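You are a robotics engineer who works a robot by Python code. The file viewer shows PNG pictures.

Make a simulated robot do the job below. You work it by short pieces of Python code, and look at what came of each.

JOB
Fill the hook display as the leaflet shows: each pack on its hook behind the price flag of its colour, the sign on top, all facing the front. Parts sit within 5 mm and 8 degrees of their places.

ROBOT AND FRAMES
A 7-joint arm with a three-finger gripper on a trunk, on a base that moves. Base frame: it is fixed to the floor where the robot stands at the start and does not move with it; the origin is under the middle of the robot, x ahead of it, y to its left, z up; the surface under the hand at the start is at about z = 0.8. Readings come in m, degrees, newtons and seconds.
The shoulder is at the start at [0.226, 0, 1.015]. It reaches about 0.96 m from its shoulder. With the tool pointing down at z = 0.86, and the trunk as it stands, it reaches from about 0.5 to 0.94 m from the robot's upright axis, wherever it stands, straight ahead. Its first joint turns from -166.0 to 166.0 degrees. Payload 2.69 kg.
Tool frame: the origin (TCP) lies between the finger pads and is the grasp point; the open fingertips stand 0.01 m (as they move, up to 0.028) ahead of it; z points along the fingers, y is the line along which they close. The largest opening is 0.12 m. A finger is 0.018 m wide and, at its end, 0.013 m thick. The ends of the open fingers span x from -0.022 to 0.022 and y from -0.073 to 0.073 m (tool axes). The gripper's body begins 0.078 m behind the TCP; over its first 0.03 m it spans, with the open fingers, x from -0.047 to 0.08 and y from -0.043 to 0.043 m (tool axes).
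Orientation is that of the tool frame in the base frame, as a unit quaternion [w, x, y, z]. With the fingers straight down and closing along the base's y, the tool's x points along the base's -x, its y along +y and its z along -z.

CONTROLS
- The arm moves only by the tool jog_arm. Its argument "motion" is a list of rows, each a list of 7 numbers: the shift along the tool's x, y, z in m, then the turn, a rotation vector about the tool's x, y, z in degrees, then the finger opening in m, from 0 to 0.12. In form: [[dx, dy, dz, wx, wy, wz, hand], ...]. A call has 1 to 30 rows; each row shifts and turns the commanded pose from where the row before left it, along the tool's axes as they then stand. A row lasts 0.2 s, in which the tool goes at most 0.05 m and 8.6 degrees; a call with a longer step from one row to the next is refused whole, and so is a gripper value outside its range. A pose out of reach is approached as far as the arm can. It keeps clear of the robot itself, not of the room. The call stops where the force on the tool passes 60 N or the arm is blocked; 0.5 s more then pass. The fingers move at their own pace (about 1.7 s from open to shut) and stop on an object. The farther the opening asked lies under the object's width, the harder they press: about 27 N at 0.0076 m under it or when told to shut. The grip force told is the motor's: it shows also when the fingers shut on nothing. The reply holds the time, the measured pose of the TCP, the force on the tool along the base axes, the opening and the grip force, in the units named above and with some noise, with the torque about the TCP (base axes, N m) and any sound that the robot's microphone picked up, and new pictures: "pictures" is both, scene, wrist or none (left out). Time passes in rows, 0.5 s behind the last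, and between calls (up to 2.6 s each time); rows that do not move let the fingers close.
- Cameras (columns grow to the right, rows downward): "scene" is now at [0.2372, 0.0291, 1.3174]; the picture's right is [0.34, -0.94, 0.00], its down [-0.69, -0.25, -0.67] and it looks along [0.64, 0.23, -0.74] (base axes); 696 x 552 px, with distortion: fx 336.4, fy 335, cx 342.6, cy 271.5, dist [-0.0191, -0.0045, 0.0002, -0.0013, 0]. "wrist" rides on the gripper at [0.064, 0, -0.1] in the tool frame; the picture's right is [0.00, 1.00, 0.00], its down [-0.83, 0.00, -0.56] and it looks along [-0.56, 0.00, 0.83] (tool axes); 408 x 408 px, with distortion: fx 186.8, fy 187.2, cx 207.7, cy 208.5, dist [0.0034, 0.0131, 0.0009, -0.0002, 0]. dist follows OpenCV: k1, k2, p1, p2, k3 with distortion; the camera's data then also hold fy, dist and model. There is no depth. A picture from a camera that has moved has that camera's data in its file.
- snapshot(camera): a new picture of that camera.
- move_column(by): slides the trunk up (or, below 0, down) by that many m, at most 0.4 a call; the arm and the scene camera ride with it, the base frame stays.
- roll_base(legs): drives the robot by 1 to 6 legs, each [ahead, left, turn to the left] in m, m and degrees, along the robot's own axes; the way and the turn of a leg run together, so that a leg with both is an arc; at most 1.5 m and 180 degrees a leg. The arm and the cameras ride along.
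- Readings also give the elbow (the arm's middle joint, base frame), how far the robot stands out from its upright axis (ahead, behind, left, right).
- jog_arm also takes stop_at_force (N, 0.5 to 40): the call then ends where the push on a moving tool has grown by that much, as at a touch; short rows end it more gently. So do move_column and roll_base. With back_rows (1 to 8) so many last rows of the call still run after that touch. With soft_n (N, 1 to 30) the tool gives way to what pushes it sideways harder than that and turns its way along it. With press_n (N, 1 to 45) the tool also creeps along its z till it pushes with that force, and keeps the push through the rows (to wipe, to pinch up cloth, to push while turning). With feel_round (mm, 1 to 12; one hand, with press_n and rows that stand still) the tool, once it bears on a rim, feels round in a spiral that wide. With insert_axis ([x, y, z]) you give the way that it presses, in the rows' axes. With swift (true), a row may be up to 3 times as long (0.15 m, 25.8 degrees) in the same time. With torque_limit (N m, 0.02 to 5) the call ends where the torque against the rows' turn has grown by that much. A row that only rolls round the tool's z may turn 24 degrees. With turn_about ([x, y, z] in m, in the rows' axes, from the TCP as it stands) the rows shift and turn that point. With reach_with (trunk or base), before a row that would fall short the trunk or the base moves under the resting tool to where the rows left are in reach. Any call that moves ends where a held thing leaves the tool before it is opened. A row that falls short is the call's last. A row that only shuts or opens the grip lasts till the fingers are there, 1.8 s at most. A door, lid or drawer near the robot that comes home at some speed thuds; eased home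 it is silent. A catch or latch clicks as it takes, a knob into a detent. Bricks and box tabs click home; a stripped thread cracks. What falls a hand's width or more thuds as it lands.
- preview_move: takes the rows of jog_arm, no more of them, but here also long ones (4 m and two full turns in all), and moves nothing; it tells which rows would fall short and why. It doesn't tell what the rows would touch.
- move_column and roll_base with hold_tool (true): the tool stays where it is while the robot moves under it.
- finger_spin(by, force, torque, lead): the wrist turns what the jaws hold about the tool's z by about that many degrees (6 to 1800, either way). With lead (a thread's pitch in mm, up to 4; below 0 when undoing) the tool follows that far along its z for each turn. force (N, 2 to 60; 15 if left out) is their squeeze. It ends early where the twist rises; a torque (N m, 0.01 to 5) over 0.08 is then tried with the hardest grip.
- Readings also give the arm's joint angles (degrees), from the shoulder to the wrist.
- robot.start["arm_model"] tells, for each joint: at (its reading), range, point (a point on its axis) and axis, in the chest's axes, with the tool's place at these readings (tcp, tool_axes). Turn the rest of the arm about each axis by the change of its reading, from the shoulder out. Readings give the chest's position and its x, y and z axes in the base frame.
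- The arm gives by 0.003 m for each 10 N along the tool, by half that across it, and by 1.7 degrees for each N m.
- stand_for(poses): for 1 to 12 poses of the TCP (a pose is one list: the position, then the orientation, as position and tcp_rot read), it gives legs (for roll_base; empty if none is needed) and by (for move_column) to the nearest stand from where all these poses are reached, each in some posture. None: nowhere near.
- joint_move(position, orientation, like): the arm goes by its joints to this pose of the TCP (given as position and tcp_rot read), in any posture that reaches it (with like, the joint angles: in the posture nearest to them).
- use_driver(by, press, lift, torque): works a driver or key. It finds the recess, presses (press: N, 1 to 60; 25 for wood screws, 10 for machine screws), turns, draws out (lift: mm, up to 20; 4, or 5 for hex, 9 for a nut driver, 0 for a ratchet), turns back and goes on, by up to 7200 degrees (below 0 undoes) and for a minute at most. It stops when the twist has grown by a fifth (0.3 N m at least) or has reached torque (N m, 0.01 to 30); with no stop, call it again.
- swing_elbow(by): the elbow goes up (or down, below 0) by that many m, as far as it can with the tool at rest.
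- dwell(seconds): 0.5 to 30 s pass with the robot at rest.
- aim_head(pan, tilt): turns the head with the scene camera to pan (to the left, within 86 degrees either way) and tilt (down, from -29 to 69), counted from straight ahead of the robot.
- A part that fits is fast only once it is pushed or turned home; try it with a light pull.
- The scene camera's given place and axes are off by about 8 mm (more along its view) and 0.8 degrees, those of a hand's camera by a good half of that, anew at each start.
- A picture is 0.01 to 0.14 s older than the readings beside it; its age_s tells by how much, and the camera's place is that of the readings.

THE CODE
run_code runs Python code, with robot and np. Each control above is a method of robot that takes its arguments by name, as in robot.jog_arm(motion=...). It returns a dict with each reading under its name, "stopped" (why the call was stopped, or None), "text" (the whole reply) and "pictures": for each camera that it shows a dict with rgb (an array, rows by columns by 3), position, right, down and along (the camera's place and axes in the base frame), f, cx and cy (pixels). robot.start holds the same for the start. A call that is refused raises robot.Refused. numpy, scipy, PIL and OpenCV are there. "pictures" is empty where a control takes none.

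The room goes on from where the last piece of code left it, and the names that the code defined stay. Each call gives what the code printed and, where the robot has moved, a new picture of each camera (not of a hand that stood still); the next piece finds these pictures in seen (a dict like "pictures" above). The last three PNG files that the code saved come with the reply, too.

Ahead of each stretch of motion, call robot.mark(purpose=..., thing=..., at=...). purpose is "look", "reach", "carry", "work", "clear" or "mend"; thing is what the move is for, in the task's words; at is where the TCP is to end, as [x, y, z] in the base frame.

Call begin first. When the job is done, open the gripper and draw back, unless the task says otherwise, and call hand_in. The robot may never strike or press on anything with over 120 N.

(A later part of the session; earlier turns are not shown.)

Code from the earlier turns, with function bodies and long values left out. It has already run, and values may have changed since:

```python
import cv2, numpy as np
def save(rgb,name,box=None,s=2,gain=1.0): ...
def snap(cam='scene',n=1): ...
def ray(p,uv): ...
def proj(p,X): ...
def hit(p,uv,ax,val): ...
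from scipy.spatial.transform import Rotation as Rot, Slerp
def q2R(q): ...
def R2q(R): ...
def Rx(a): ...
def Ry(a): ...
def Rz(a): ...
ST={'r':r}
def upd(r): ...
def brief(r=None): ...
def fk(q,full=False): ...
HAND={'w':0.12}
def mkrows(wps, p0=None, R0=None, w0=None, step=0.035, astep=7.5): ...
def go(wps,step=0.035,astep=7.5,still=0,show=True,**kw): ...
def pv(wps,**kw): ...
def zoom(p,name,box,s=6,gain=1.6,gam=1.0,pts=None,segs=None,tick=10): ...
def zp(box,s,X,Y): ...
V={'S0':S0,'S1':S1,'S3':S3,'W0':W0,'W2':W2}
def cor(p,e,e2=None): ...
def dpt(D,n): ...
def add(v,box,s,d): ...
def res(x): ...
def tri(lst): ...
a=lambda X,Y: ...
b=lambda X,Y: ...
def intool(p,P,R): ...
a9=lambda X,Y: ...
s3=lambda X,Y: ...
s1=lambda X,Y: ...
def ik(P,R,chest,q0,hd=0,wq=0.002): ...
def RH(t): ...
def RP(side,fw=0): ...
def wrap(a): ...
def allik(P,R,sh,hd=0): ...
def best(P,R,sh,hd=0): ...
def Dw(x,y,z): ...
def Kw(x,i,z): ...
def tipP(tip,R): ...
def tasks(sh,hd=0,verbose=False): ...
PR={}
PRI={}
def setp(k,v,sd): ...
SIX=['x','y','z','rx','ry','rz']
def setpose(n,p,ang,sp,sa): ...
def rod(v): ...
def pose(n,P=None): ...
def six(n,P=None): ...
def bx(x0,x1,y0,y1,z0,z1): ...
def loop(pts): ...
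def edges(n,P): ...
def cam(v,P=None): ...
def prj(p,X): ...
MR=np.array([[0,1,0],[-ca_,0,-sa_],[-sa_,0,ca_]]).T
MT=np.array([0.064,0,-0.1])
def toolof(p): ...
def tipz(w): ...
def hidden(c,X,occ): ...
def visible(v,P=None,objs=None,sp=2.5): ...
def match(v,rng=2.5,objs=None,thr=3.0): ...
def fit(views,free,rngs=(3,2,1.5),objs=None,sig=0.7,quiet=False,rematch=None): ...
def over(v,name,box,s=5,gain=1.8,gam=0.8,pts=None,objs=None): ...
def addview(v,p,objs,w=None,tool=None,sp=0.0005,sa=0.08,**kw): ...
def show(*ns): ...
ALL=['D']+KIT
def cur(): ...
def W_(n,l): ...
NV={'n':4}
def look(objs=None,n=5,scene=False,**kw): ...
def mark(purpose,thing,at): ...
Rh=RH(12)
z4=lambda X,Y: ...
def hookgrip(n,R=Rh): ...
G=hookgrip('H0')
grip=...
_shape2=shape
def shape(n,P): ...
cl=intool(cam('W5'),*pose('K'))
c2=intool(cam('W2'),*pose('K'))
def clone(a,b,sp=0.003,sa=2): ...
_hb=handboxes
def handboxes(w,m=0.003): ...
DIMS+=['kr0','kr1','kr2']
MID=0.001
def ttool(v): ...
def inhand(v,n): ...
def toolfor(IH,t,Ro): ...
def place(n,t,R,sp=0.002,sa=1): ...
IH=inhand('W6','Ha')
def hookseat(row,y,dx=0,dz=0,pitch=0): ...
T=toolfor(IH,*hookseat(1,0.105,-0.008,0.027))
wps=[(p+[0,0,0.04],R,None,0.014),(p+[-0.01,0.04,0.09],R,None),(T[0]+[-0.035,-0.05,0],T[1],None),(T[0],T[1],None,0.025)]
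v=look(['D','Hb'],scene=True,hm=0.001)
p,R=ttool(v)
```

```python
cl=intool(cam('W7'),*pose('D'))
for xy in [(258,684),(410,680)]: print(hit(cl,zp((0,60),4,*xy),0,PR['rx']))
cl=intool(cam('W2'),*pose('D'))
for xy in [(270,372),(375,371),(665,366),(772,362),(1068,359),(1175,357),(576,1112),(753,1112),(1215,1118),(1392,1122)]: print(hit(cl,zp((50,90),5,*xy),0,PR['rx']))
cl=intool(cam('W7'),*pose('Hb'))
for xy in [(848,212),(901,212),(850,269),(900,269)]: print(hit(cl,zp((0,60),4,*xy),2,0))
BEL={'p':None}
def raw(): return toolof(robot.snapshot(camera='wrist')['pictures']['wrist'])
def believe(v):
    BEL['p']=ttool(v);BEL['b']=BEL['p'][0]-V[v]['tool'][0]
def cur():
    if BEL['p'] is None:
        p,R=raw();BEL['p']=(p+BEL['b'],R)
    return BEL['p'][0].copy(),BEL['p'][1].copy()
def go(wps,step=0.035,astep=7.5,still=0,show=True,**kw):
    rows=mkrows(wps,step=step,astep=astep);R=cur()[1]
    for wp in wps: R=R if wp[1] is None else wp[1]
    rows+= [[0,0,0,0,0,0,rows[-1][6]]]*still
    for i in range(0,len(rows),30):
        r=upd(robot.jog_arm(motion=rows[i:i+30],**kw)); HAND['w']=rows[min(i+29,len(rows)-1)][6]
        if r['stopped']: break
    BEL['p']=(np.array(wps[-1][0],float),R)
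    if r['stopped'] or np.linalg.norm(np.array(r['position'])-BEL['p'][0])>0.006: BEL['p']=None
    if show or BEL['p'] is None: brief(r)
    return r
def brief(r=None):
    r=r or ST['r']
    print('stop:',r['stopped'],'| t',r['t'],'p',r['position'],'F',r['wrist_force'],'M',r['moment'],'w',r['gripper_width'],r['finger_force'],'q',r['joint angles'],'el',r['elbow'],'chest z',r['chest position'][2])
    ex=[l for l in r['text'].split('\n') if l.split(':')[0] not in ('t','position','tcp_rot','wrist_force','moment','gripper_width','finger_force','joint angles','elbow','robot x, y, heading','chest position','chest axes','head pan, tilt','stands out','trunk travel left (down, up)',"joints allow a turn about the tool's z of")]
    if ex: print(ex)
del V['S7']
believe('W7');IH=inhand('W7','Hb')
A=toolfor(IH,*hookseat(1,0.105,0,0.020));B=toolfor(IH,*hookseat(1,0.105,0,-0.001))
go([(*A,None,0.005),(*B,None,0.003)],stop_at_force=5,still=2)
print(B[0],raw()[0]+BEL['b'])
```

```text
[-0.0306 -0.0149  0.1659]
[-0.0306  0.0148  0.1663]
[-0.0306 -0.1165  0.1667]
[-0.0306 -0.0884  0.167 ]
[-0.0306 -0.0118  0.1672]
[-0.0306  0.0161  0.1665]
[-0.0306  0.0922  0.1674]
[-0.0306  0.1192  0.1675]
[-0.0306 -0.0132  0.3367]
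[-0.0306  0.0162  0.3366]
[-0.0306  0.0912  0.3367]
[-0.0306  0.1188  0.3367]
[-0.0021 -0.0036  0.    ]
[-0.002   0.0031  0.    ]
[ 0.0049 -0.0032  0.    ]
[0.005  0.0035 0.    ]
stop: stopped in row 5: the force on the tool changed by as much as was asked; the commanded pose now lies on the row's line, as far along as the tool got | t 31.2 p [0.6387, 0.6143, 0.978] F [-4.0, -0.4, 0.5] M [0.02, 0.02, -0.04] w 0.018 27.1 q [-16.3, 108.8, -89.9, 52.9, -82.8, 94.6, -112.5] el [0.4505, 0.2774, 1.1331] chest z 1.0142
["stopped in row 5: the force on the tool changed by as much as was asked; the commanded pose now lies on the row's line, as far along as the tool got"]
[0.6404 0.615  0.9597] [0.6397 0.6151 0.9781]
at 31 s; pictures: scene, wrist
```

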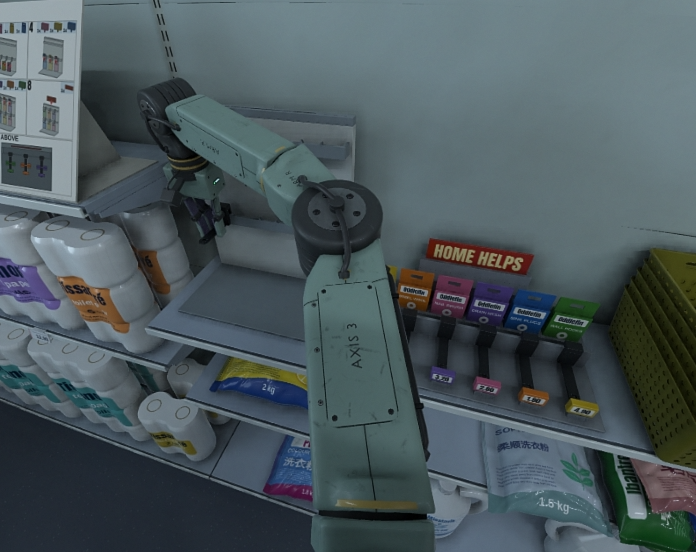

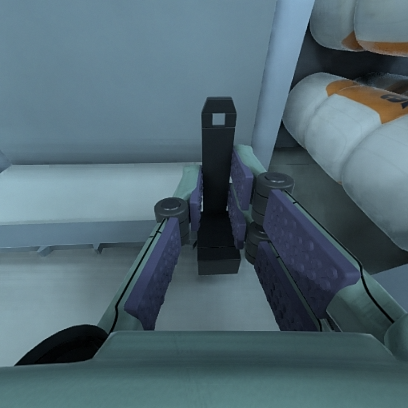

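```python
def track(n,objs,IH,fitobj=True,show_=True,free=(),**kw):
    v=look(list(objs)+[n],hm=0.001,**kw)
    if 'S'+v[1:] in V: V['S'+v[1:]]['skip']=True
    p,R=ttool(v);place(n,p+R@IH[0],R@IH[1])
    fit([v],['v'+v+'.'],rngs=(5,3,2),objs=objs,quiet=True)
    p,R=ttool(v);place(n,p+R@IH[0],R@IH[1],0.002,2)
    fit([v],['v'+v+'.']+([n+'.'] if fitobj else [])+[f+'.' for f in free],rngs=(4,3,2,1.5),quiet=not show_);believe(v)
    if show_: show('v'+v,n,*free)
    return v,inhand(v,n)
def inD(n):
    t,R=pose(n);td,Rd=pose('D');return Rd.T@(t-td),np.round(np.degrees(Rot.from_matrix(Rd.T@R).as_rotvec()),2)
v,IH=track('Hc',['D'],IH);print(inD('Hc'),IH[0])
p,R=cur()
go([(p+[-0.001,0,-0.002],R,None),([p[0]-0.001,B[0][1]+0.0003,B[0][2]-0.001],R,None,0.003)],stop_at_force=7)
print(B[0],raw()[0]+BEL['b'])
v,IH=track('Hd',['D'],IH);print(inD('Hd'),IH[0])
```

```text
view 8 tool [0.6395 0.6144 0.9779]
n 192 median|r| 0.15
vW8 [ 0.0003 -0.0006  0.0001] [0.03 0.05 0.02] sd [0.26 0.21 0.33 0.05 0.05 0.05]
Hc [0.6006 0.6158 0.9608] [0.27 0.51 2.51] sd [0.32 0.24 0.7  0.48 0.52 0.2 ]
(array([-0.1113,  0.1048,  0.1511]), array([0.28, 0.5 , 0.14])) [0.0407 0.002  0.0099]
stop: None | t 32.9 p [0.6394, 0.616, 0.9635] F [-4.7, -1.0, 5.0] M [-0.07, -0.23, -0.04] w 0.018 26.3 q [-15.5, 107.9, -90.4, 55.0, -83.5, 93.1, -111.2] el [0.4553, 0.274, 1.1262] chest z 1.0142
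[0.6404 0.615  0.9597] [0.6383 0.6179 0.9627]
view 9 tool [0.6387 0.6175 0.9631]
n 182 median|r| 0.163
vW9 [-0.001   0.0003  0.0003] [-0.05 -0.07 -0.1 ] sd [0.26 0.21 0.35 0.05 0.05 0.05]
Hd [0.601  0.6175 0.946 ] [-0.04 -0.17  2.23] sd [0.33 0.25 0.66 0.93 0.49 0.21]
(array([-0.1108,  0.1065,  0.1363]), array([-0.04, -0.18, -0.14])) [0.0406 0.0021 0.0101]
at 33 s; pictures: scene, wrist
```

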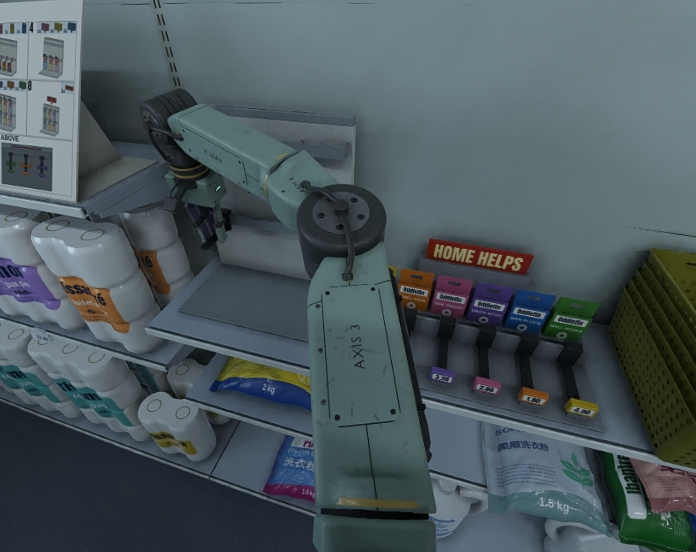

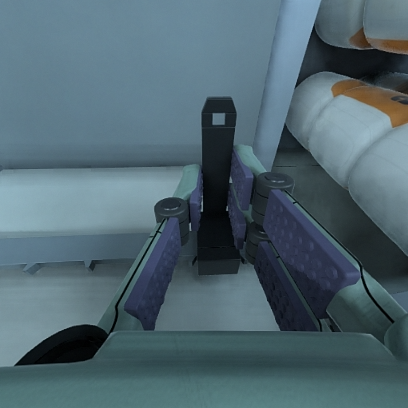

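```python
mark('clear','hook',cur()[0]+[-0.03,0,0.04])
grip(0.04,1)
v,_=track('HL1',['D'],IH);print(inD('HL1'))
over(v,'a.png',(100,80,330,300),6,1.4)
```

```text
stop: None | t 34.5 p [0.6393, 0.6163, 0.9636] F [-0.4, 0.9, -0.2] M [0.01, -0.04, -0.01] w 0.0401 0.1 q [-15.4, 107.9, -90.3, 55.3, -83.5, 93.1, -111.1] el [0.4578, 0.2748, 1.1249] chest z 1.0145
['mean force: [-0.2, -0.18, -0.04]']
view 10 tool [0.6385 0.6179 0.9632]
n 263 median|r| 0.15
vW10 [-0.001   0.0003  0.0003] [-0.05 -0.07 -0.1 ] sd [0.26 0.2  0.35 0.05 0.05 0.05]
HL1 [0.601  0.6178 0.9444] [ 0.04 -1.31  2.2 ] sd [0.32 0.24 0.61 0.26 0.45 0.15]
(array([-0.1107,  0.1068,  0.1348]), array([ 0.01, -1.32, -0.16]))
at 35 s; pictures: scene, wrist, a.png
```

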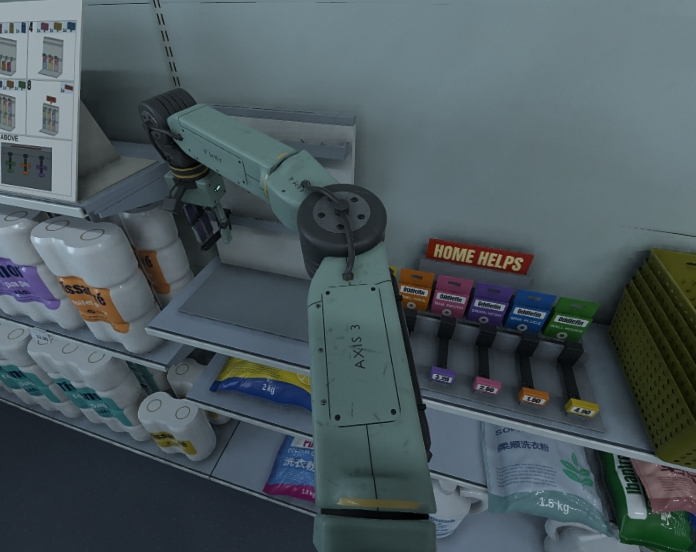

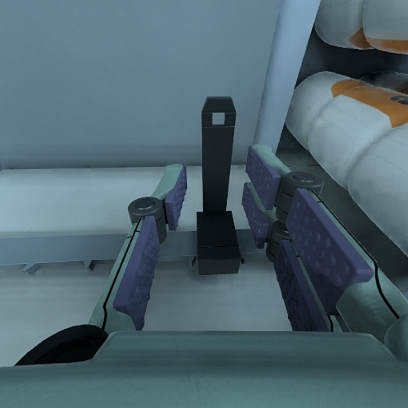

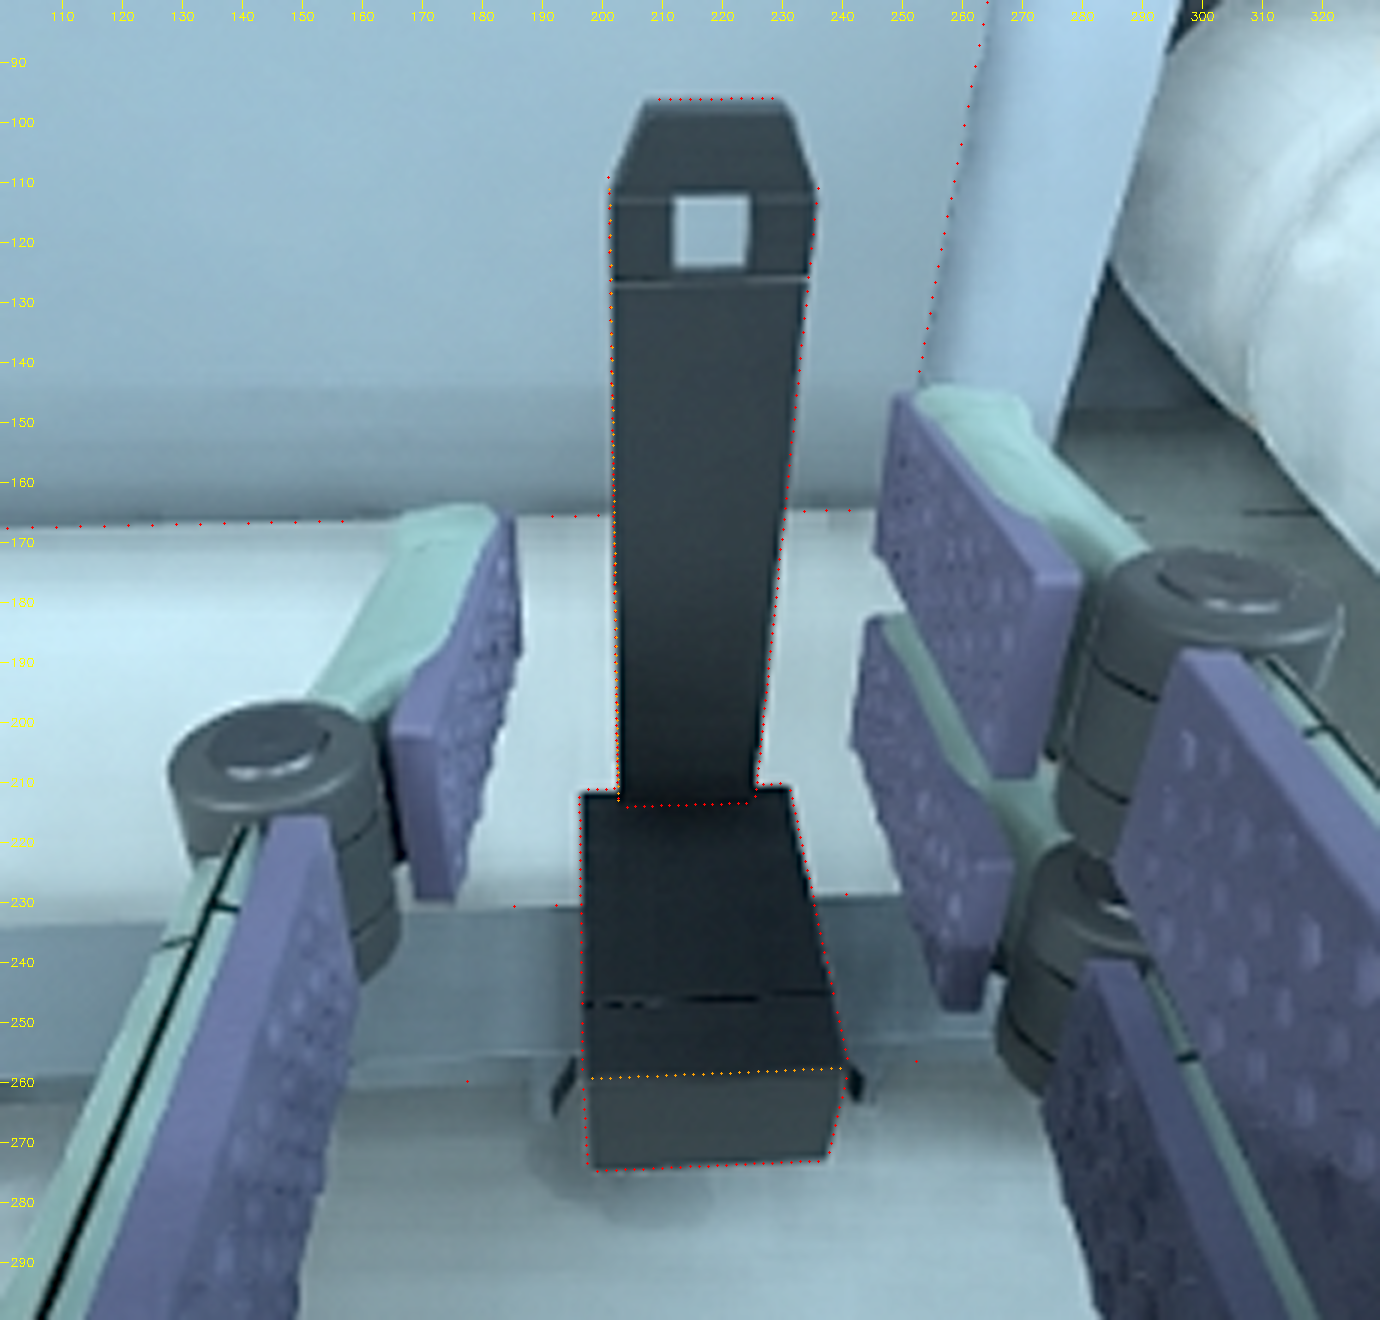

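```python
_shape3=shape
for k,v_,s in [('g0',.0146,.001),('g1',.0178,.001),('gz',.006,.001),('gwd',.0035,.001),('gp',.105,.001)]: setp(k,v_,s)
def shape(n,P):
    if n[0]=='D':
        B,E,O=_shape3(n,P);x=P['rx']-0.0006;E=[]
        for z in (P['z1'],P['z2']):
            for y in(-P['gp'],0,P['gp']):
                for s in(-1,1):
                    for o in(0,P['gwd']): E.append(((x,y+s*(P['g0']+o),z+.001),(x,y+s*(P['g1']+o),z+P['gz'])))
        return B,[],O
    return _shape3(n,P)
def hookseat(row,y,dx=0,dz=0,pitch=-0.5):
    Rd=pose('D')[1];R=Rd@Ry(pitch)
    top=W_('D',[-0.1113+0.0822+dx,y+0.001,PR['z%d'%row]+dz])
    return top-R@np.array([0.0822,0,0.0297]),R
NOW=[o for o in ALL if o!='H0']+['HL1']
def fetch_hook(n,via):
    G=hookgrip(n)+[0,0,0.0005];mark('reach','hook',G)
    go(via+[(G+[0,0,0.05],Rh,0.036),(G+[0,0,0.012],Rh,0.036,0.02),(G,Rh,0.036,0.006)])
    grip(0.008,1)
    NOW.remove(n);h=n+'h';clone(n,h)
    v=look(NOW+[h],hm=0.001)
    fit([v],['v'+v+'.'],rngs=(5,3,2),objs=NOW,quiet=True);fit([v],['v'+v+'.',h+'.'],rngs=(5,4,3,2,1.5));believe(v);show('v'+v,n,h)
    return v,inhand(v,h)
p,R=cur()
mark('clear','hook',p+[-0.015,0,0.035])
v,IH=fetch_hook('H1',[(p+[-0.015,0,0.035],R,0.04,0.02),(p+[-0.035,-0.05,0.035],Rh,0.04)]);print(IH)
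over(v,'a.png',(100,20,330,300),4,1.6)
```

```text
stop: None | t 38.7 p [0.5898, 0.1896, 0.8392] F [-0.4, -0.4, 6.0] M [0.11, 0.1, 0.04] w 0.0363 0.0 q [56.6, 99.2, -86.4, 122.1, -90.9, 82.8, -115.5] el [0.3616, -0.1268, 1.0751] chest z 1.0147
stop: None | t 39.7 p [0.5893, 0.193, 0.8378] F [-0.1, 3.0, 6.8] M [0.16, 0.1, -0.04] w 0.0181 23.8 q [56.5, 99.2, -86.4, 122.2, -91.1, 82.6, -115.1] el [0.3632, -0.1256, 1.0747] chest z 1.0146
['mean force: [-0.27, 2.45, 6.33]']
view 11 tool [0.5895 0.1914 0.8368]
n 549 median|r| 0.226
vW11 [-0.0012 -0.0001 -0.0003] [ 0.05  0.06 -0.08] sd [0.09 0.09 0.05 0.04 0.03 0.02]
H1 [0.5558 0.1901 0.8193] [ 0.06 -1.18  2.23] sd [0.56 0.41 0.44 0.24 0.31 0.18]
H1h [0.5549 0.1907 0.8203] [ 1.78 -1.01  2.03] sd [0.36 0.14 0.61 0.53 0.48 0.24]
(array([0.0369, 0.0018, 0.0091]), array([[-0.9819, -0.0139, -0.189 ],
       [-0.0092,  0.9996, -0.026 ],
       [ 0.1893, -0.0238, -0.9816]]))
at 40 s; pictures: scene, wrist, a.png
```

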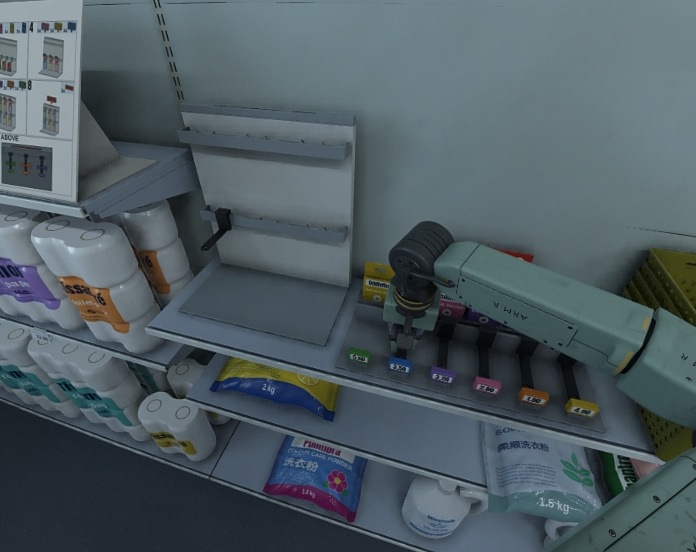

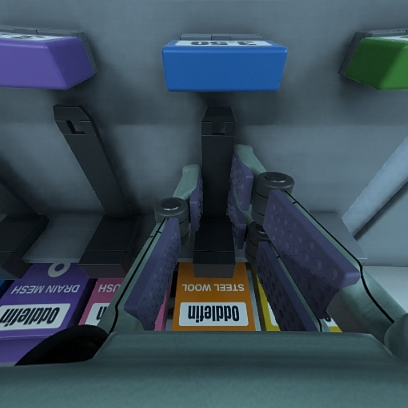

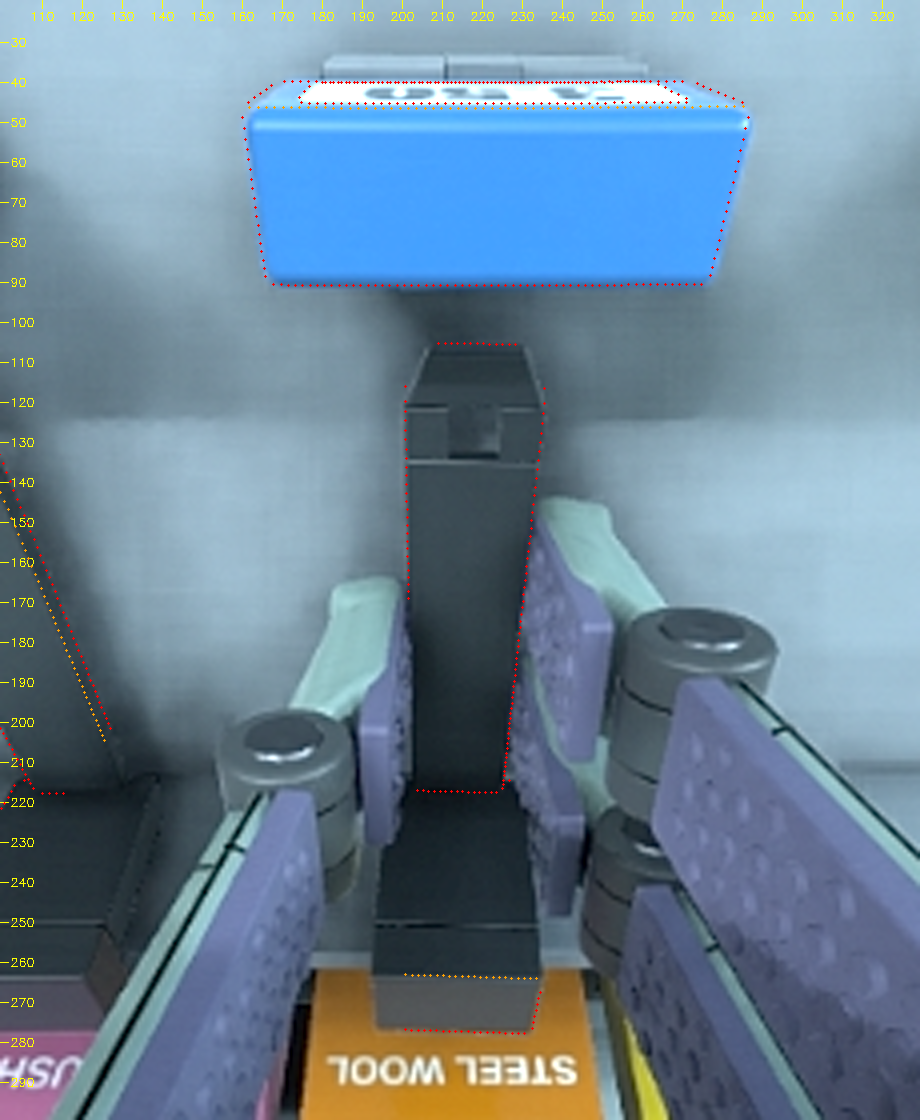

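```python
def carry_hook(IH,row,y,name,via=None):
    p,R=cur();T=toolfor(IH,*hookseat(row,y,-0.005,0.026))
    mark('carry','hook',toolfor(IH,*hookseat(row,y))[0])
    wps=[(p+[0,0,0.04],R,None,0.014)]+(via(p,R,T) if via else [(p+[-0.01,0.03,0.11],R,None)])+[(T[0]+[-0.035,-0.05,0.004],T[1],None),(T[0],T[1],None,0.025)]
    go(wps)
    v,IH=track(name+'a',[o for o in NOW if o=='D' or o[1:2] in('L','U')],IH);print(inD(name+'a'),IH[0])
    return v,IH
def seat_hook(IH,row,y,name):
    A=toolfor(IH,*hookseat(row,y,-0.0005,0.020));B=toolfor(IH,*hookseat(row,y,0,-0.0005))
    go([(*A,None,0.005),(*B,None,0.004)],stop_at_force=9)
    v,IH=track(name+'b',[o for o in NOW if o=='D' or o[1:2] in('L','U')],IH);print(inD(name+'b'),IH[0])
    return v,IH
def release_hook(IH,name):
    mark('clear','hook',cur()[0]+[-0.015,0,0.035]);grip(0.036,1,False)
    v,_=track(name,[o for o in NOW if o=='D' or o[1:2] in('L','U')],IH);print(inD(name));NOW.append(name)
    over(v,'a.png',(100,80,330,300),4,1.4)
v,IH=carry_hook(IH,1,0,'HL2')
t,a_=inD('HL2a')
if abs(t[0]+0.116)<0.005 and abs(t[1])<0.006 and np.abs(a_).max()<3:
    v,IH=seat_hook(IH,1,0,'HL2')
    t,a_=inD('HL2b')
    if t[2]<0.139: release_hook(IH,'HL2')
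```

```text
stop: None | t 43.6 p [0.6388, 0.5114, 0.9831] F [-4.4, -0.6, -1.9] M [-0.04, 0.0, 0.02] w 0.0185 23.3 q [0.3, 110.6, -85.9, 73.2, -82.1, 97.9, -109.0] el [0.4747, 0.1809, 1.1446] chest z 1.0153
view 12 tool [0.637  0.5116 0.9839]
n 290 median|r| 0.29
vW12 [-0.0002  0.0001  0.0017] [-0.09  0.   -0.09] sd [0.24 0.2  0.2  0.05 0.05 0.04]
HL2a [0.6035 0.5112 0.9664] [ 0.99 -0.92  2.11] sd [0.29 0.21 0.61 0.4  0.47 0.17]
(array([-0.1126,  0.0001,  0.1568]), array([ 0.97, -0.96, -0.26])) [0.0373 0.002  0.0095]
stop: None | t 45.5 p [0.6381, 0.5142, 0.9645] F [-6.1, -0.8, 2.1] M [0.02, -0.06, -0.08] w 0.0185 23.2 q [-0.2, 109.4, -87.3, 73.8, -83.2, 97.0, -108.5] el [0.4742, 0.1882, 1.1345] chest z 1.0147
view 13 tool [0.6383 0.5133 0.9643]
n 260 median|r| 0.212
vW13 [0.0006 0.0004 0.0003] [-0.05  0.05  0.02] sd [0.25 0.2  0.19 0.05 0.05 0.04]
HL2b [0.604  0.5134 0.9479] [ 0.39 -0.97  2.55] sd [0.29 0.21 0.61 0.48 0.48 0.19]
(array([-0.1121,  0.0023,  0.1383]), array([ 0.37, -0.99,  0.19])) [0.0373 0.002  0.0096]
view 14 tool [0.6381 0.5151 0.9638]
n 322 median|r| 0.172
vW14 [0.0001 0.0008 0.0005] [-0.08  0.02 -0.02] sd [0.24 0.19 0.2  0.05 0.05 0.05]
HL2 [0.6036 0.5138 0.9452] [-0.21 -1.52  2.22] sd [0.28 0.19 0.57 0.28 0.44 0.14]
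(array([-0.1124,  0.0028,  0.1355]), array([-0.24, -1.53, -0.14]))
at 47 s; pictures: scene, wrist, a.png
```

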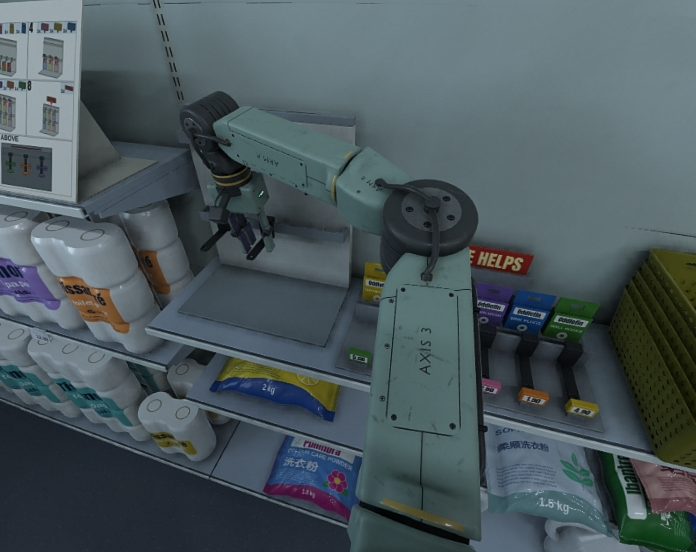

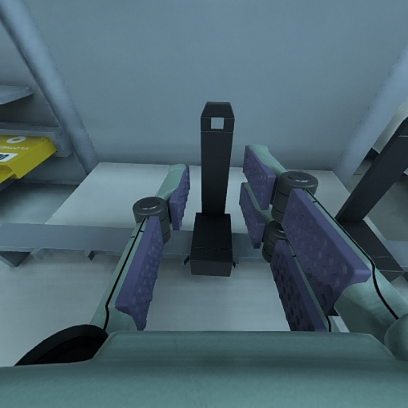

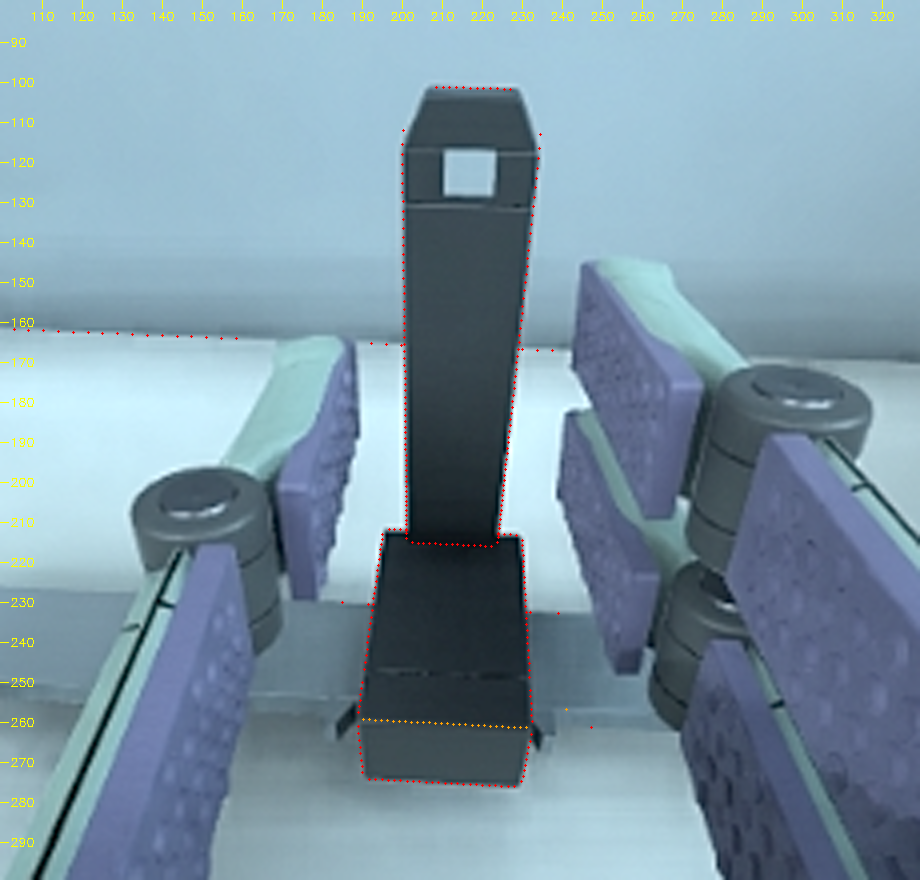

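```python
clone('D','D2');PRI['D2.z']=(PR['D.z'],0.0002);PRI['D2.rx']=(0,.02);PRI['D2.ry']=(0,.02)
addview('S14',snap('scene',5),['D2','HL1'],sp=0.0002,sa=0.02,mask=[[(175,80),(260,85),(500,180),(500,552),(360,552),(370,240),(280,200),(285,265),(228,265),(225,220),(180,215)]])
for k in SIX: PR['vS14.'+k]=PR['vS4.'+k]
fit(['S14'],['D2.'],rngs=(2,1.5,1.2));show('D','D2')
over('S14','a.png',(160,80,400,360),4,1.4);over('W14','b.png',(0,0,408,340),4,1.4)
```

```text
n 251 median|r| 0.152
D [0.716  0.5157 0.8097] [-0.    0.01  2.37] sd [0.63 0.53 0.42 0.02 0.02 0.07]
D2 [0.7145 0.5158 0.8096] [-0.    0.    2.33] sd [0.26 0.28 0.19 0.02 0.02 0.1 ]
at 47 s; pictures: a.png, b.png
```

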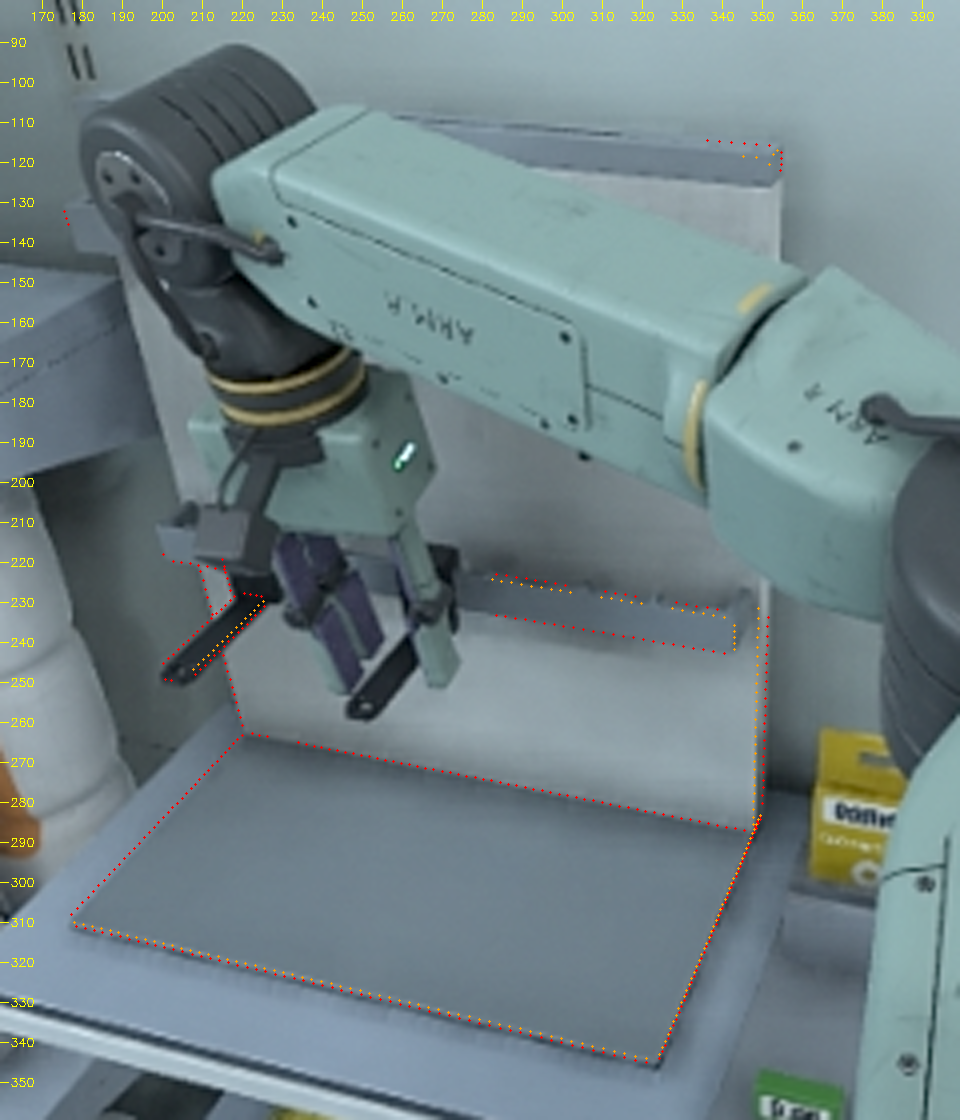

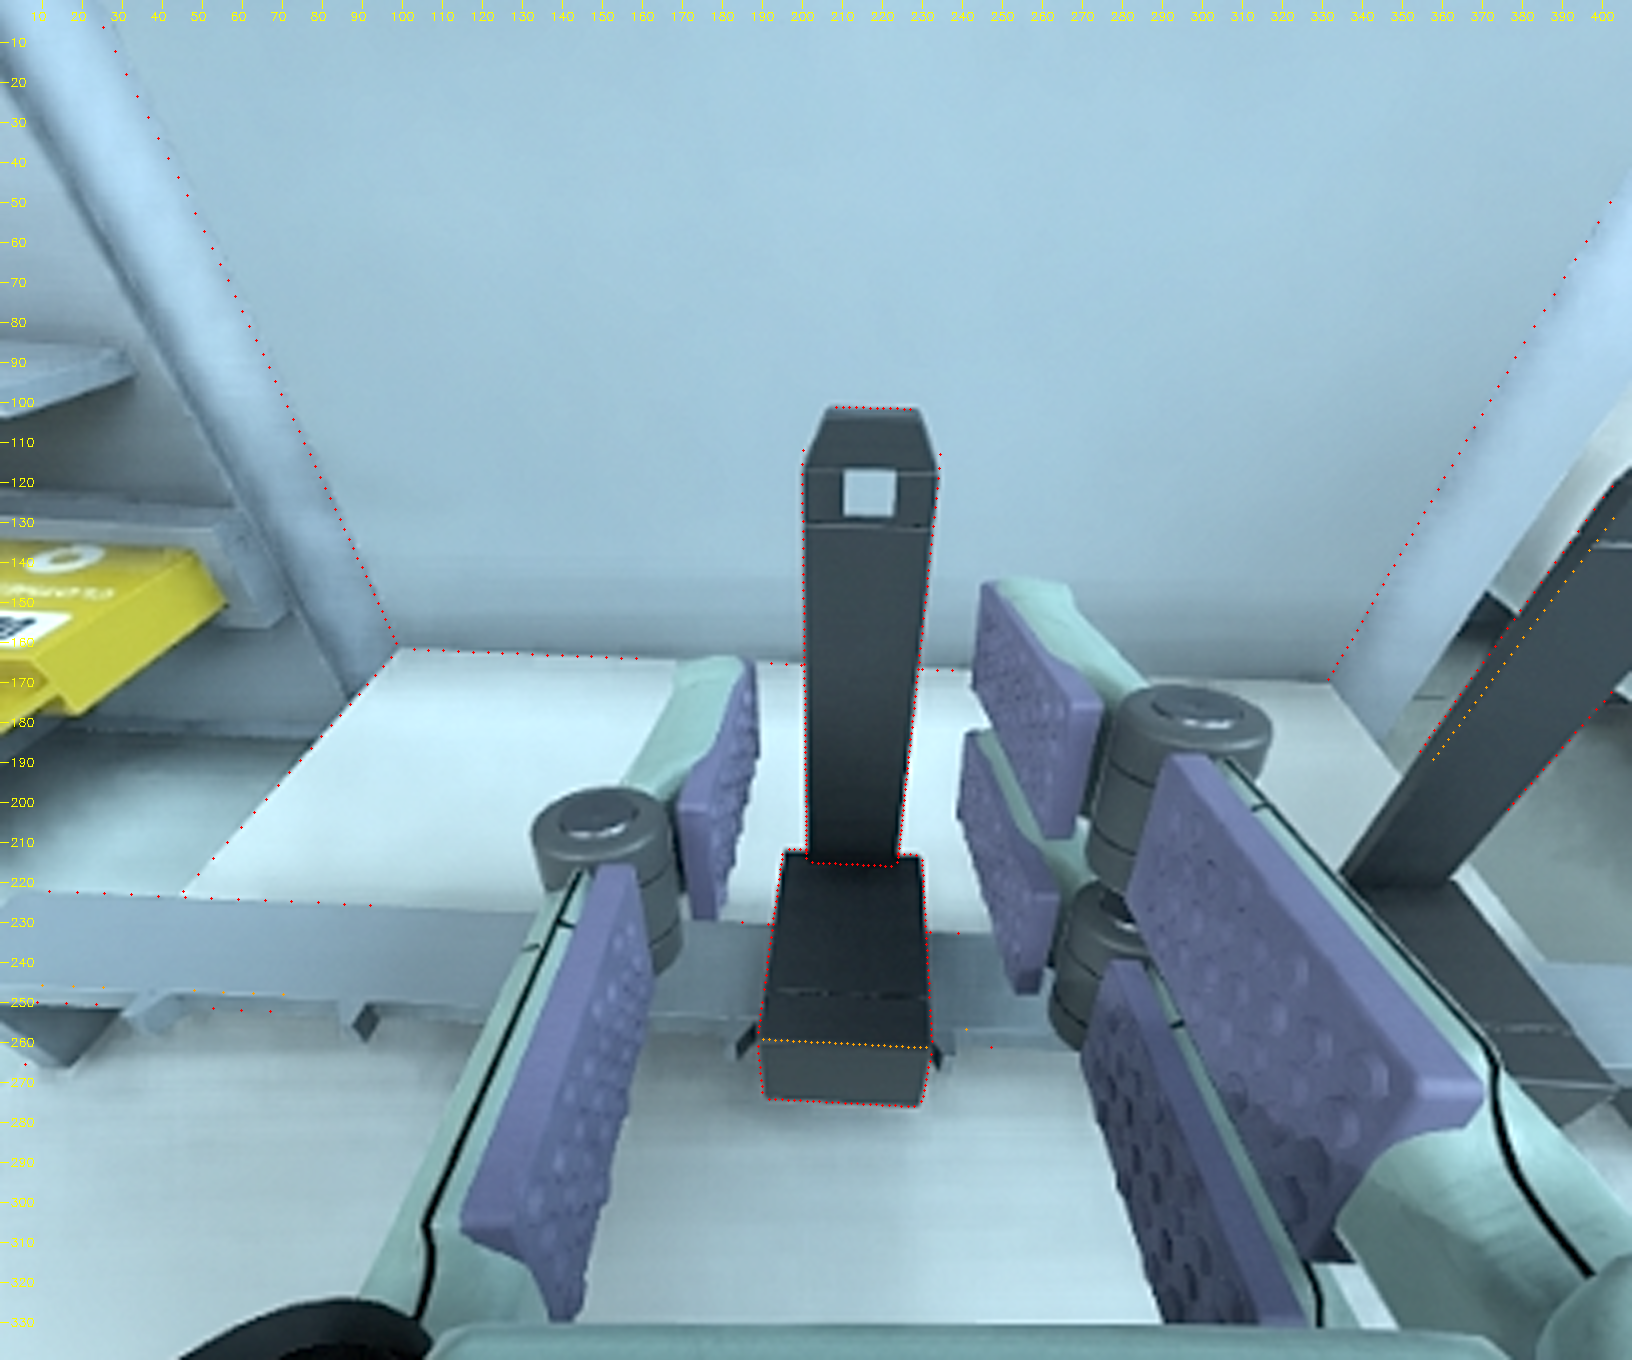

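```python
GV=['S0','S1','S3','S4','W0','W2','W4','W5','W6','W7','W10','W11','W14']
def loosen(v,sp=0.0009,sa=0.12):
    for k in SIX: PRI['v'+v+'.'+k]=(0,sp if len(k)==1 else sa)
def glob(rngs=(2,1.5,1.2)):
    for v in GV:
        if v[0]=='W': loosen(v)
    ob=sorted({o for v in GV for o in V[v]['objs']})
    fit(GV,DIMS+['cS.','cW.']+[n+'.' for n in ob]+['v'+v+'.' for v in GV],rngs=rngs)
def look(objs=None,n=5,scene=False,**kw):
    NV['n']+=1;i=NV['n'];w=ST['r']['gripper_width']
    p=snap('wrist',n);addview('W%d'%i,p,objs or NOW,w,sp=0.0009,sa=0.12,**kw)
    if scene: addview('S%d'%i,snap('scene',n),objs or NOW,w,toolof(p),sp=0.0005,sa=0.06)
    print('view',i,'tool',toolof(p)[0]);return 'W%d'%i
glob();show('cS','cW',*['v'+v for v in GV],'D',*DIMS);print(inD('HL1'),inD('HL2'))
believe('W14');BEL['Rc']=BEL['p'][1].copy()
def believe(v):
    BEL['p']=ttool(v);BEL['b']=0.5*(BEL['p'][0]-V[v]['tool'][0])
    if np.linalg.norm(ST['r']['wrist_force'])<3:
        e=Rot.from_matrix(BEL['Rc'].T@BEL['p'][1]).as_rotvec()
        BEL['Rc']=BEL['Rc']@rod(e*(0.3 if np.linalg.norm(e)<0.025 else 1))
def mkrows(wps,step=0.035,astep=7.5,ret=False):
    p,R0=cur();w0=HAND['w'];rows=[];R=BEL['Rc'].copy();off=R0.T@R
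    if np.linalg.norm(np.array(wps[-1][0])-p)>0.1: off=np.eye(3)
    for wp in wps:
        P,RR,w=wp[:3]; st=wp[3] if len(wp)>3 else step
        P=np.array(P,float); RR=R if RR is None else RR@off; w=w0 if w is None else w
        rv=Rot.from_matrix(R.T@RR).as_rotvec()
        n=int(max(1,np.ceil(np.linalg.norm(P-p)/st-1e-6),np.ceil(np.degrees(np.linalg.norm(rv))/astep)))
        d=(P-p)/n
        for i in range(n):
            rows.append([float(x) for x in list(R.T@d)+list(np.degrees(rv/n))+[min(0.12,max(0,w))]])
            R=R@rod(rv/n)
        p=P;w0=w
    return (rows,R) if ret else rows
def go(wps,step=0.035,astep=7.5,still=0,show=True,**kw):
    rows,Rc=mkrows(wps,step=step,astep=astep,ret=True);R=cur()[1]
    for wp in wps: R=R if wp[1] is None else wp[1]
    rows+= [[0,0,0,0,0,0,rows[-1][6]]]*still
    for i in range(0,len(rows),30):
        r=upd(robot.jog_arm(motion=rows[i:i+30],**kw)); HAND['w']=rows[min(i+29,len(rows)-1)][6]
        if r['stopped']: break
    BEL['p']=(np.array(wps[-1][0],float),R);BEL['Rc']=Rc
    if r['stopped'] or np.linalg.norm(np.array(r['position'])-BEL['p'][0])>0.006:
        BEL['p']=None
        if np.linalg.norm(Rot.from_matrix(Rc.T@cur()[1]).as_rotvec())>0.015: BEL['Rc']=cur()[1]
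    if show or r['stopped']: brief(r)
    return r
def locate(free=()):
    v=look(NOW);fit([v],['v'+v+'.'],rngs=(5,3,2,1.5),quiet=True)
    if free: fit([v],['v'+v+'.']+[f+'.' for f in free],rngs=(2,1.5),quiet=True)
    believe(v);show('v'+v,*free);return v
def fetch_hook(n,via,R=None):
    R=Rh if R is None else R
    G=hookgrip(n,R)+[0,0,0.0003];mark('reach','hook',G)
    go(via+[(G+[0,0,0.05],R,0.036),(G+[0,0,0.014],R,0.036,0.02)])
    locate();print('err',cur()[0]-G-[0,0,0.014])
    go([(G,R,0.036,0.006)])
    grip(0.008,1)
    NOW.remove(n);h=n+'h';clone(n,h)
    v=look(NOW+[h],hm=0.001)
    fit([v],['v'+v+'.'],rngs=(5,3,2),objs=NOW,quiet=True);fit([v],['v'+v+'.',h+'.'],rngs=(5,4,3,2,1.5));believe(v);show('v'+v,n,h)
    return v,inhand(v,h)
MID=0.0015
p,R=cur()
v,IH=fetch_hook('H2',[(p+[-0.015,0,0.035],R,0.036,0.02),(p+[-0.035,-0.05,0.035],Rh,0.036)]);print(IH)
```

```text
n 9214 median|r| 0.138
cS [ 0.0016  0.0009 -0.0037] [-0.67  0.16 -0.48] sd [0.63 0.65 0.7  0.06 0.06 0.05]
cW [-0.0036  0.0051  0.0088] [-0.11 -0.1  -0.07] sd [0.5  0.54 0.53 0.07 0.07 0.06]
vS0 [ 0.0001  0.0001 -0.0003] [ 0.01  0.   -0.01] sd [0.39 0.42 0.36 0.05 0.05 0.04]
vS1 [-0.0003 -0.      0.0004] [ 0.   -0.03 -0.03] sd [0.42 0.43 0.37 0.05 0.05 0.05]
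vS3 [ 0.0003 -0.     -0.0002] [0.   0.01 0.04] sd [0.44 0.42 0.41 0.05 0.05 0.05]
vS4 [-0.     -0.0001 -0.    ] [-0.02  0.01 -0.  ] sd [0.39 0.42 0.31 0.05 0.05 0.04]
vW0 [-0.      0.0004 -0.0004] [ 0.05  0.02 -0.01] sd [0.6  0.65 0.59 0.1  0.09 0.09]
vW2 [ 0.     -0.0003 -0.0014] [ 0.02 -0.05  0.05] sd [0.62 0.46 0.48 0.08 0.08 0.06]
vW4 [ 0.0009 -0.0001  0.0003] [-0.05  0.    0.08] sd [0.56 0.59 0.49 0.09 0.07 0.06]
vW5 [ 0.0006 -0.0008  0.0011] [ 0.01 -0.06 -0.06] sd [0.38 0.38 0.36 0.08 0.07 0.06]
vW6 [-0.0005  0.0004  0.0008] [-0.   -0.03  0.05] sd [0.38 0.37 0.37 0.08 0.07 0.06]
vW7 [ 0.0009  0.0001 -0.0003] [0.   0.07 0.04] sd [0.58 0.47 0.61 0.09 0.09 0.08]
vW10 [-0.0012  0.0001  0.0001] [-0.03 -0.04 -0.1 ] sd [0.54 0.47 0.62 0.09 0.1  0.07]
vW11 [-0.0008 -0.0003 -0.0004] [ 0.06  0.06 -0.08] sd [0.39 0.38 0.37 0.08 0.07 0.06]
vW14 [0.     0.0007 0.0007] [-0.07  0.02  0.02] sd [0.56 0.45 0.47 0.09 0.09 0.08]
D [0.716  0.5158 0.8096] [-0.    0.01  2.38] sd [0.51 0.46 0.38 0.02 0.02 0.06]
hw 0.1692; bd 0.1771; rx -0.0307; rw 0.165; z1 0.1665; z2 0.3364; rh 0.0216; zt 0.3745; ch 0.0121; rt 0.0058; bt 0.0206; hbw 0.0177; hbt 0.0034; htip 0.0087; hsw 0.0275; hsh 0.0396; hsb -0.0033; hsd 0.0195; pw 0.066; pt 0.0168; psw 0.0237; psh 0.0077; pbody -0.0242; ptop 0.0128; ft 0.0118; fw 0.0396; fh 0.0193; gw 0.1996; k0 -0.0474; k2 -0.4147; k3 0.0411; kz 0.8061; plw 0.0557; pl0 -0.0416; pl1 -0.024; flw 0.0321; fl0 0.0001; fl1 0.0164; hft 0.008; pht 0.0033; kr0 0.0765; kr1 0.0838; kr2 0.8508; (array([-0.1108,  0.1063,  0.1349]), array([ 0.09, -1.42, -0.09])) (array([-0.1121,  0.0024,  0.1358]), array([-0.25, -1.41, -0.14]))
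stop: None | t 50.4 p [0.5937, 0.1114, 0.852] F [0.5, -0.1, -0.3] M [-0.03, 0.01, -0.01] w 0.0363 0.1 q [66.6, 94.7, -81.7, 121.0, -91.1, 87.5, -126.7] el [0.3115, -0.1693, 1.0505] chest z 1.0148
view 15 tool [0.5934 0.1121 0.8515]
vW15 [-0.0016 -0.0001 -0.0005] [ 0.13  0.   -0.08] sd [0.1  0.13 0.04 0.05 0.03 0.03]
err [-0.0005 -0.0057 -0.0011]
stop: None | t 51.5 p [0.5922, 0.1193, 0.8386] F [-0.3, -0.4, 1.0] M [0.01, -0.03, -0.01] w 0.0363 0.0 q [65.6, 94.0, -83.5, 121.5, -92.8, 86.5, -125.4] el [0.3187, -0.1629, 1.0446] chest z 1.0148
stop: None | t 52.4 p [0.5922, 0.1193, 0.8385] F [-0.3, 0.3, 0.3] M [-0.01, 0.02, 0.02] w 0.0182 23.9 q [65.6, 94.0, -83.5, 121.5, -92.8, 86.5, -125.4] el [0.3187, -0.1629, 1.0446] chest z 1.0147
['mean force: [-0.14, -0.04, -0.16]']
view 16 tool [0.5931 0.1195 0.8383]
n 509 median|r| 0.226
vW16 [-0.0019 -0.0001  0.0003] [ 0.2   0.17 -0.12] sd [0.11 0.11 0.06 0.05 0.05 0.04]
H2 [0.5589 0.1164 0.8195] [ 0.02 -1.08  2.13] sd [0.5  0.41 0.41 0.22 0.25 0.19]
H2h [0.5577 0.1179 0.8213] [ 2.28 -0.62  2.18] sd [0.49 0.13 0.62 0.44 0.47 0.24]
(array([0.038 , 0.0013, 0.0089]), array([[-0.9814, -0.0107, -0.1918],
       [-0.0031,  0.9992, -0.0397],
       [ 0.1921, -0.0384, -0.9806]]))
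at 52 s; pictures: scene, wrist
```

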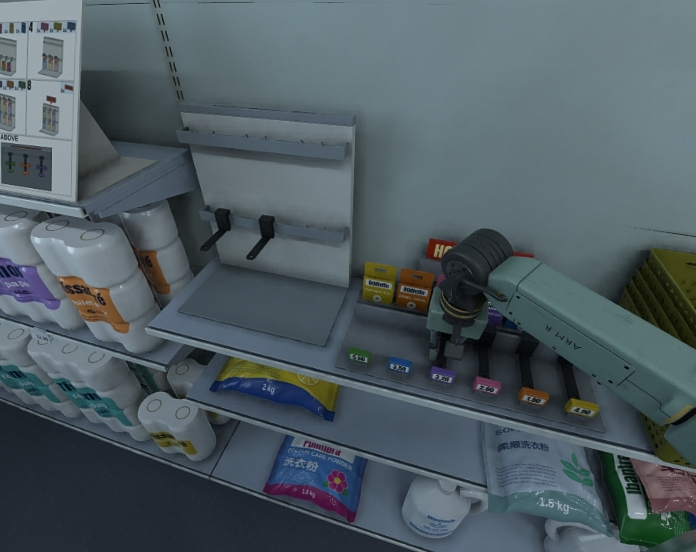

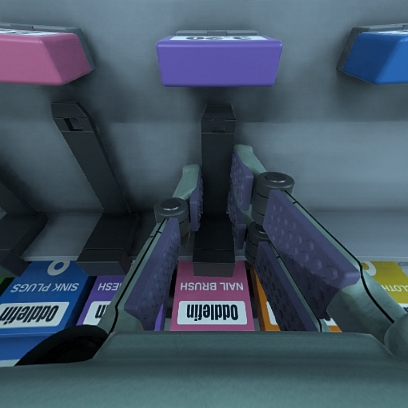

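```python
setp('pbody',-.0187,.0005);setp('pt',.0175,.0005);setp('pht',.0028,.0003)
DIMS=[d for d in DIMS if d not in('pbody',)]
def hookseat(row,y,dx=0,dz=0,pitch=-0.7):
    Rd=pose('D')[1];R=Rd@Ry(pitch)
    top=W_('D',[-0.1122+0.0822+dx,y,PR['z%d'%row]+dz])
    return top-R@np.array([0.0822,0,0.0297]),R
v,IH=carry_hook(IH,1,-0.105,'HL3')
t,a_=inD('HL3a')
if abs(t[0]+0.116)<0.005 and abs(t[1]+0.105)<0.006 and np.abs(a_).max()<3:
    v,IH=seat_hook(IH,1,-0.105,'HL3')
    t,a_=inD('HL3b')
    if t[2]<0.139: release_hook(IH,'HL3')
```

```text
stop: None | t 56.1 p [0.6403, 0.4081, 0.9886] F [0.5, 0.0, -0.1] M [0.01, -0.04, 0.01] w 0.0182 23.8 q [17.9, 112.5, -82.2, 88.6, -79.3, 95.8, -109.8] el [0.4603, 0.084, 1.1574] chest z 1.0147
view 17 tool [0.6401 0.4063 0.9869]
n 212 median|r| 0.146
vW17 [ 0.001   0.0017 -0.0018] [ 0.02 -0.02 -0.05] sd [0.4  0.36 0.29 0.08 0.08 0.07]
HL3a [0.6045 0.4066 0.9727] [ 0.31 -0.69  2.39] sd [0.38 0.28 0.58 0.52 0.45 0.2 ]
(array([-0.1159, -0.1045,  0.1631]), array([ 0.3, -0.7,  0. ])) [0.038  0.0014 0.009 ]
stop: None | t 58.0 p [0.6421, 0.4096, 0.9628] F [-5.6, -0.5, 5.1] M [0.07, -0.19, -0.03] w 0.0182 23.6 q [17.6, 110.8, -84.2, 89.6, -81.2, 94.2, -109.2] el [0.4661, 0.0834, 1.1457] chest z 1.0143
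view 18 tool [0.6436 0.4082 0.9637]
n 180 median|r| 0.135
vW18 [ 0.0002  0.0006 -0.0009] [ 0.05 -0.01 -0.08] sd [0.42 0.45 0.37 0.1  0.09 0.09]
HL3b [0.6079 0.4074 0.948 ] [-0.29 -0.77  2.29] sd [0.49 0.28 0.58 0.43 0.46 0.19]
(array([-0.1125, -0.1038,  0.1384]), array([-0.3 , -0.78, -0.09])) [0.038  0.0014 0.009 ]
view 19 tool [0.6434 0.4081 0.9635]
n 254 median|r| 0.135
vW19 [ 0.0002  0.0006 -0.0007] [ 0.01 -0.01 -0.05] sd [0.42 0.44 0.35 0.1  0.09 0.08]
HL3 [0.6081 0.4074 0.9472] [-0.19 -1.26  2.27] sd [0.45 0.27 0.53 0.29 0.41 0.15]
(array([-0.1123, -0.1038,  0.1375]), array([-0.21, -1.27, -0.11]))
at 60 s; pictures: scene, wrist, a.png
```

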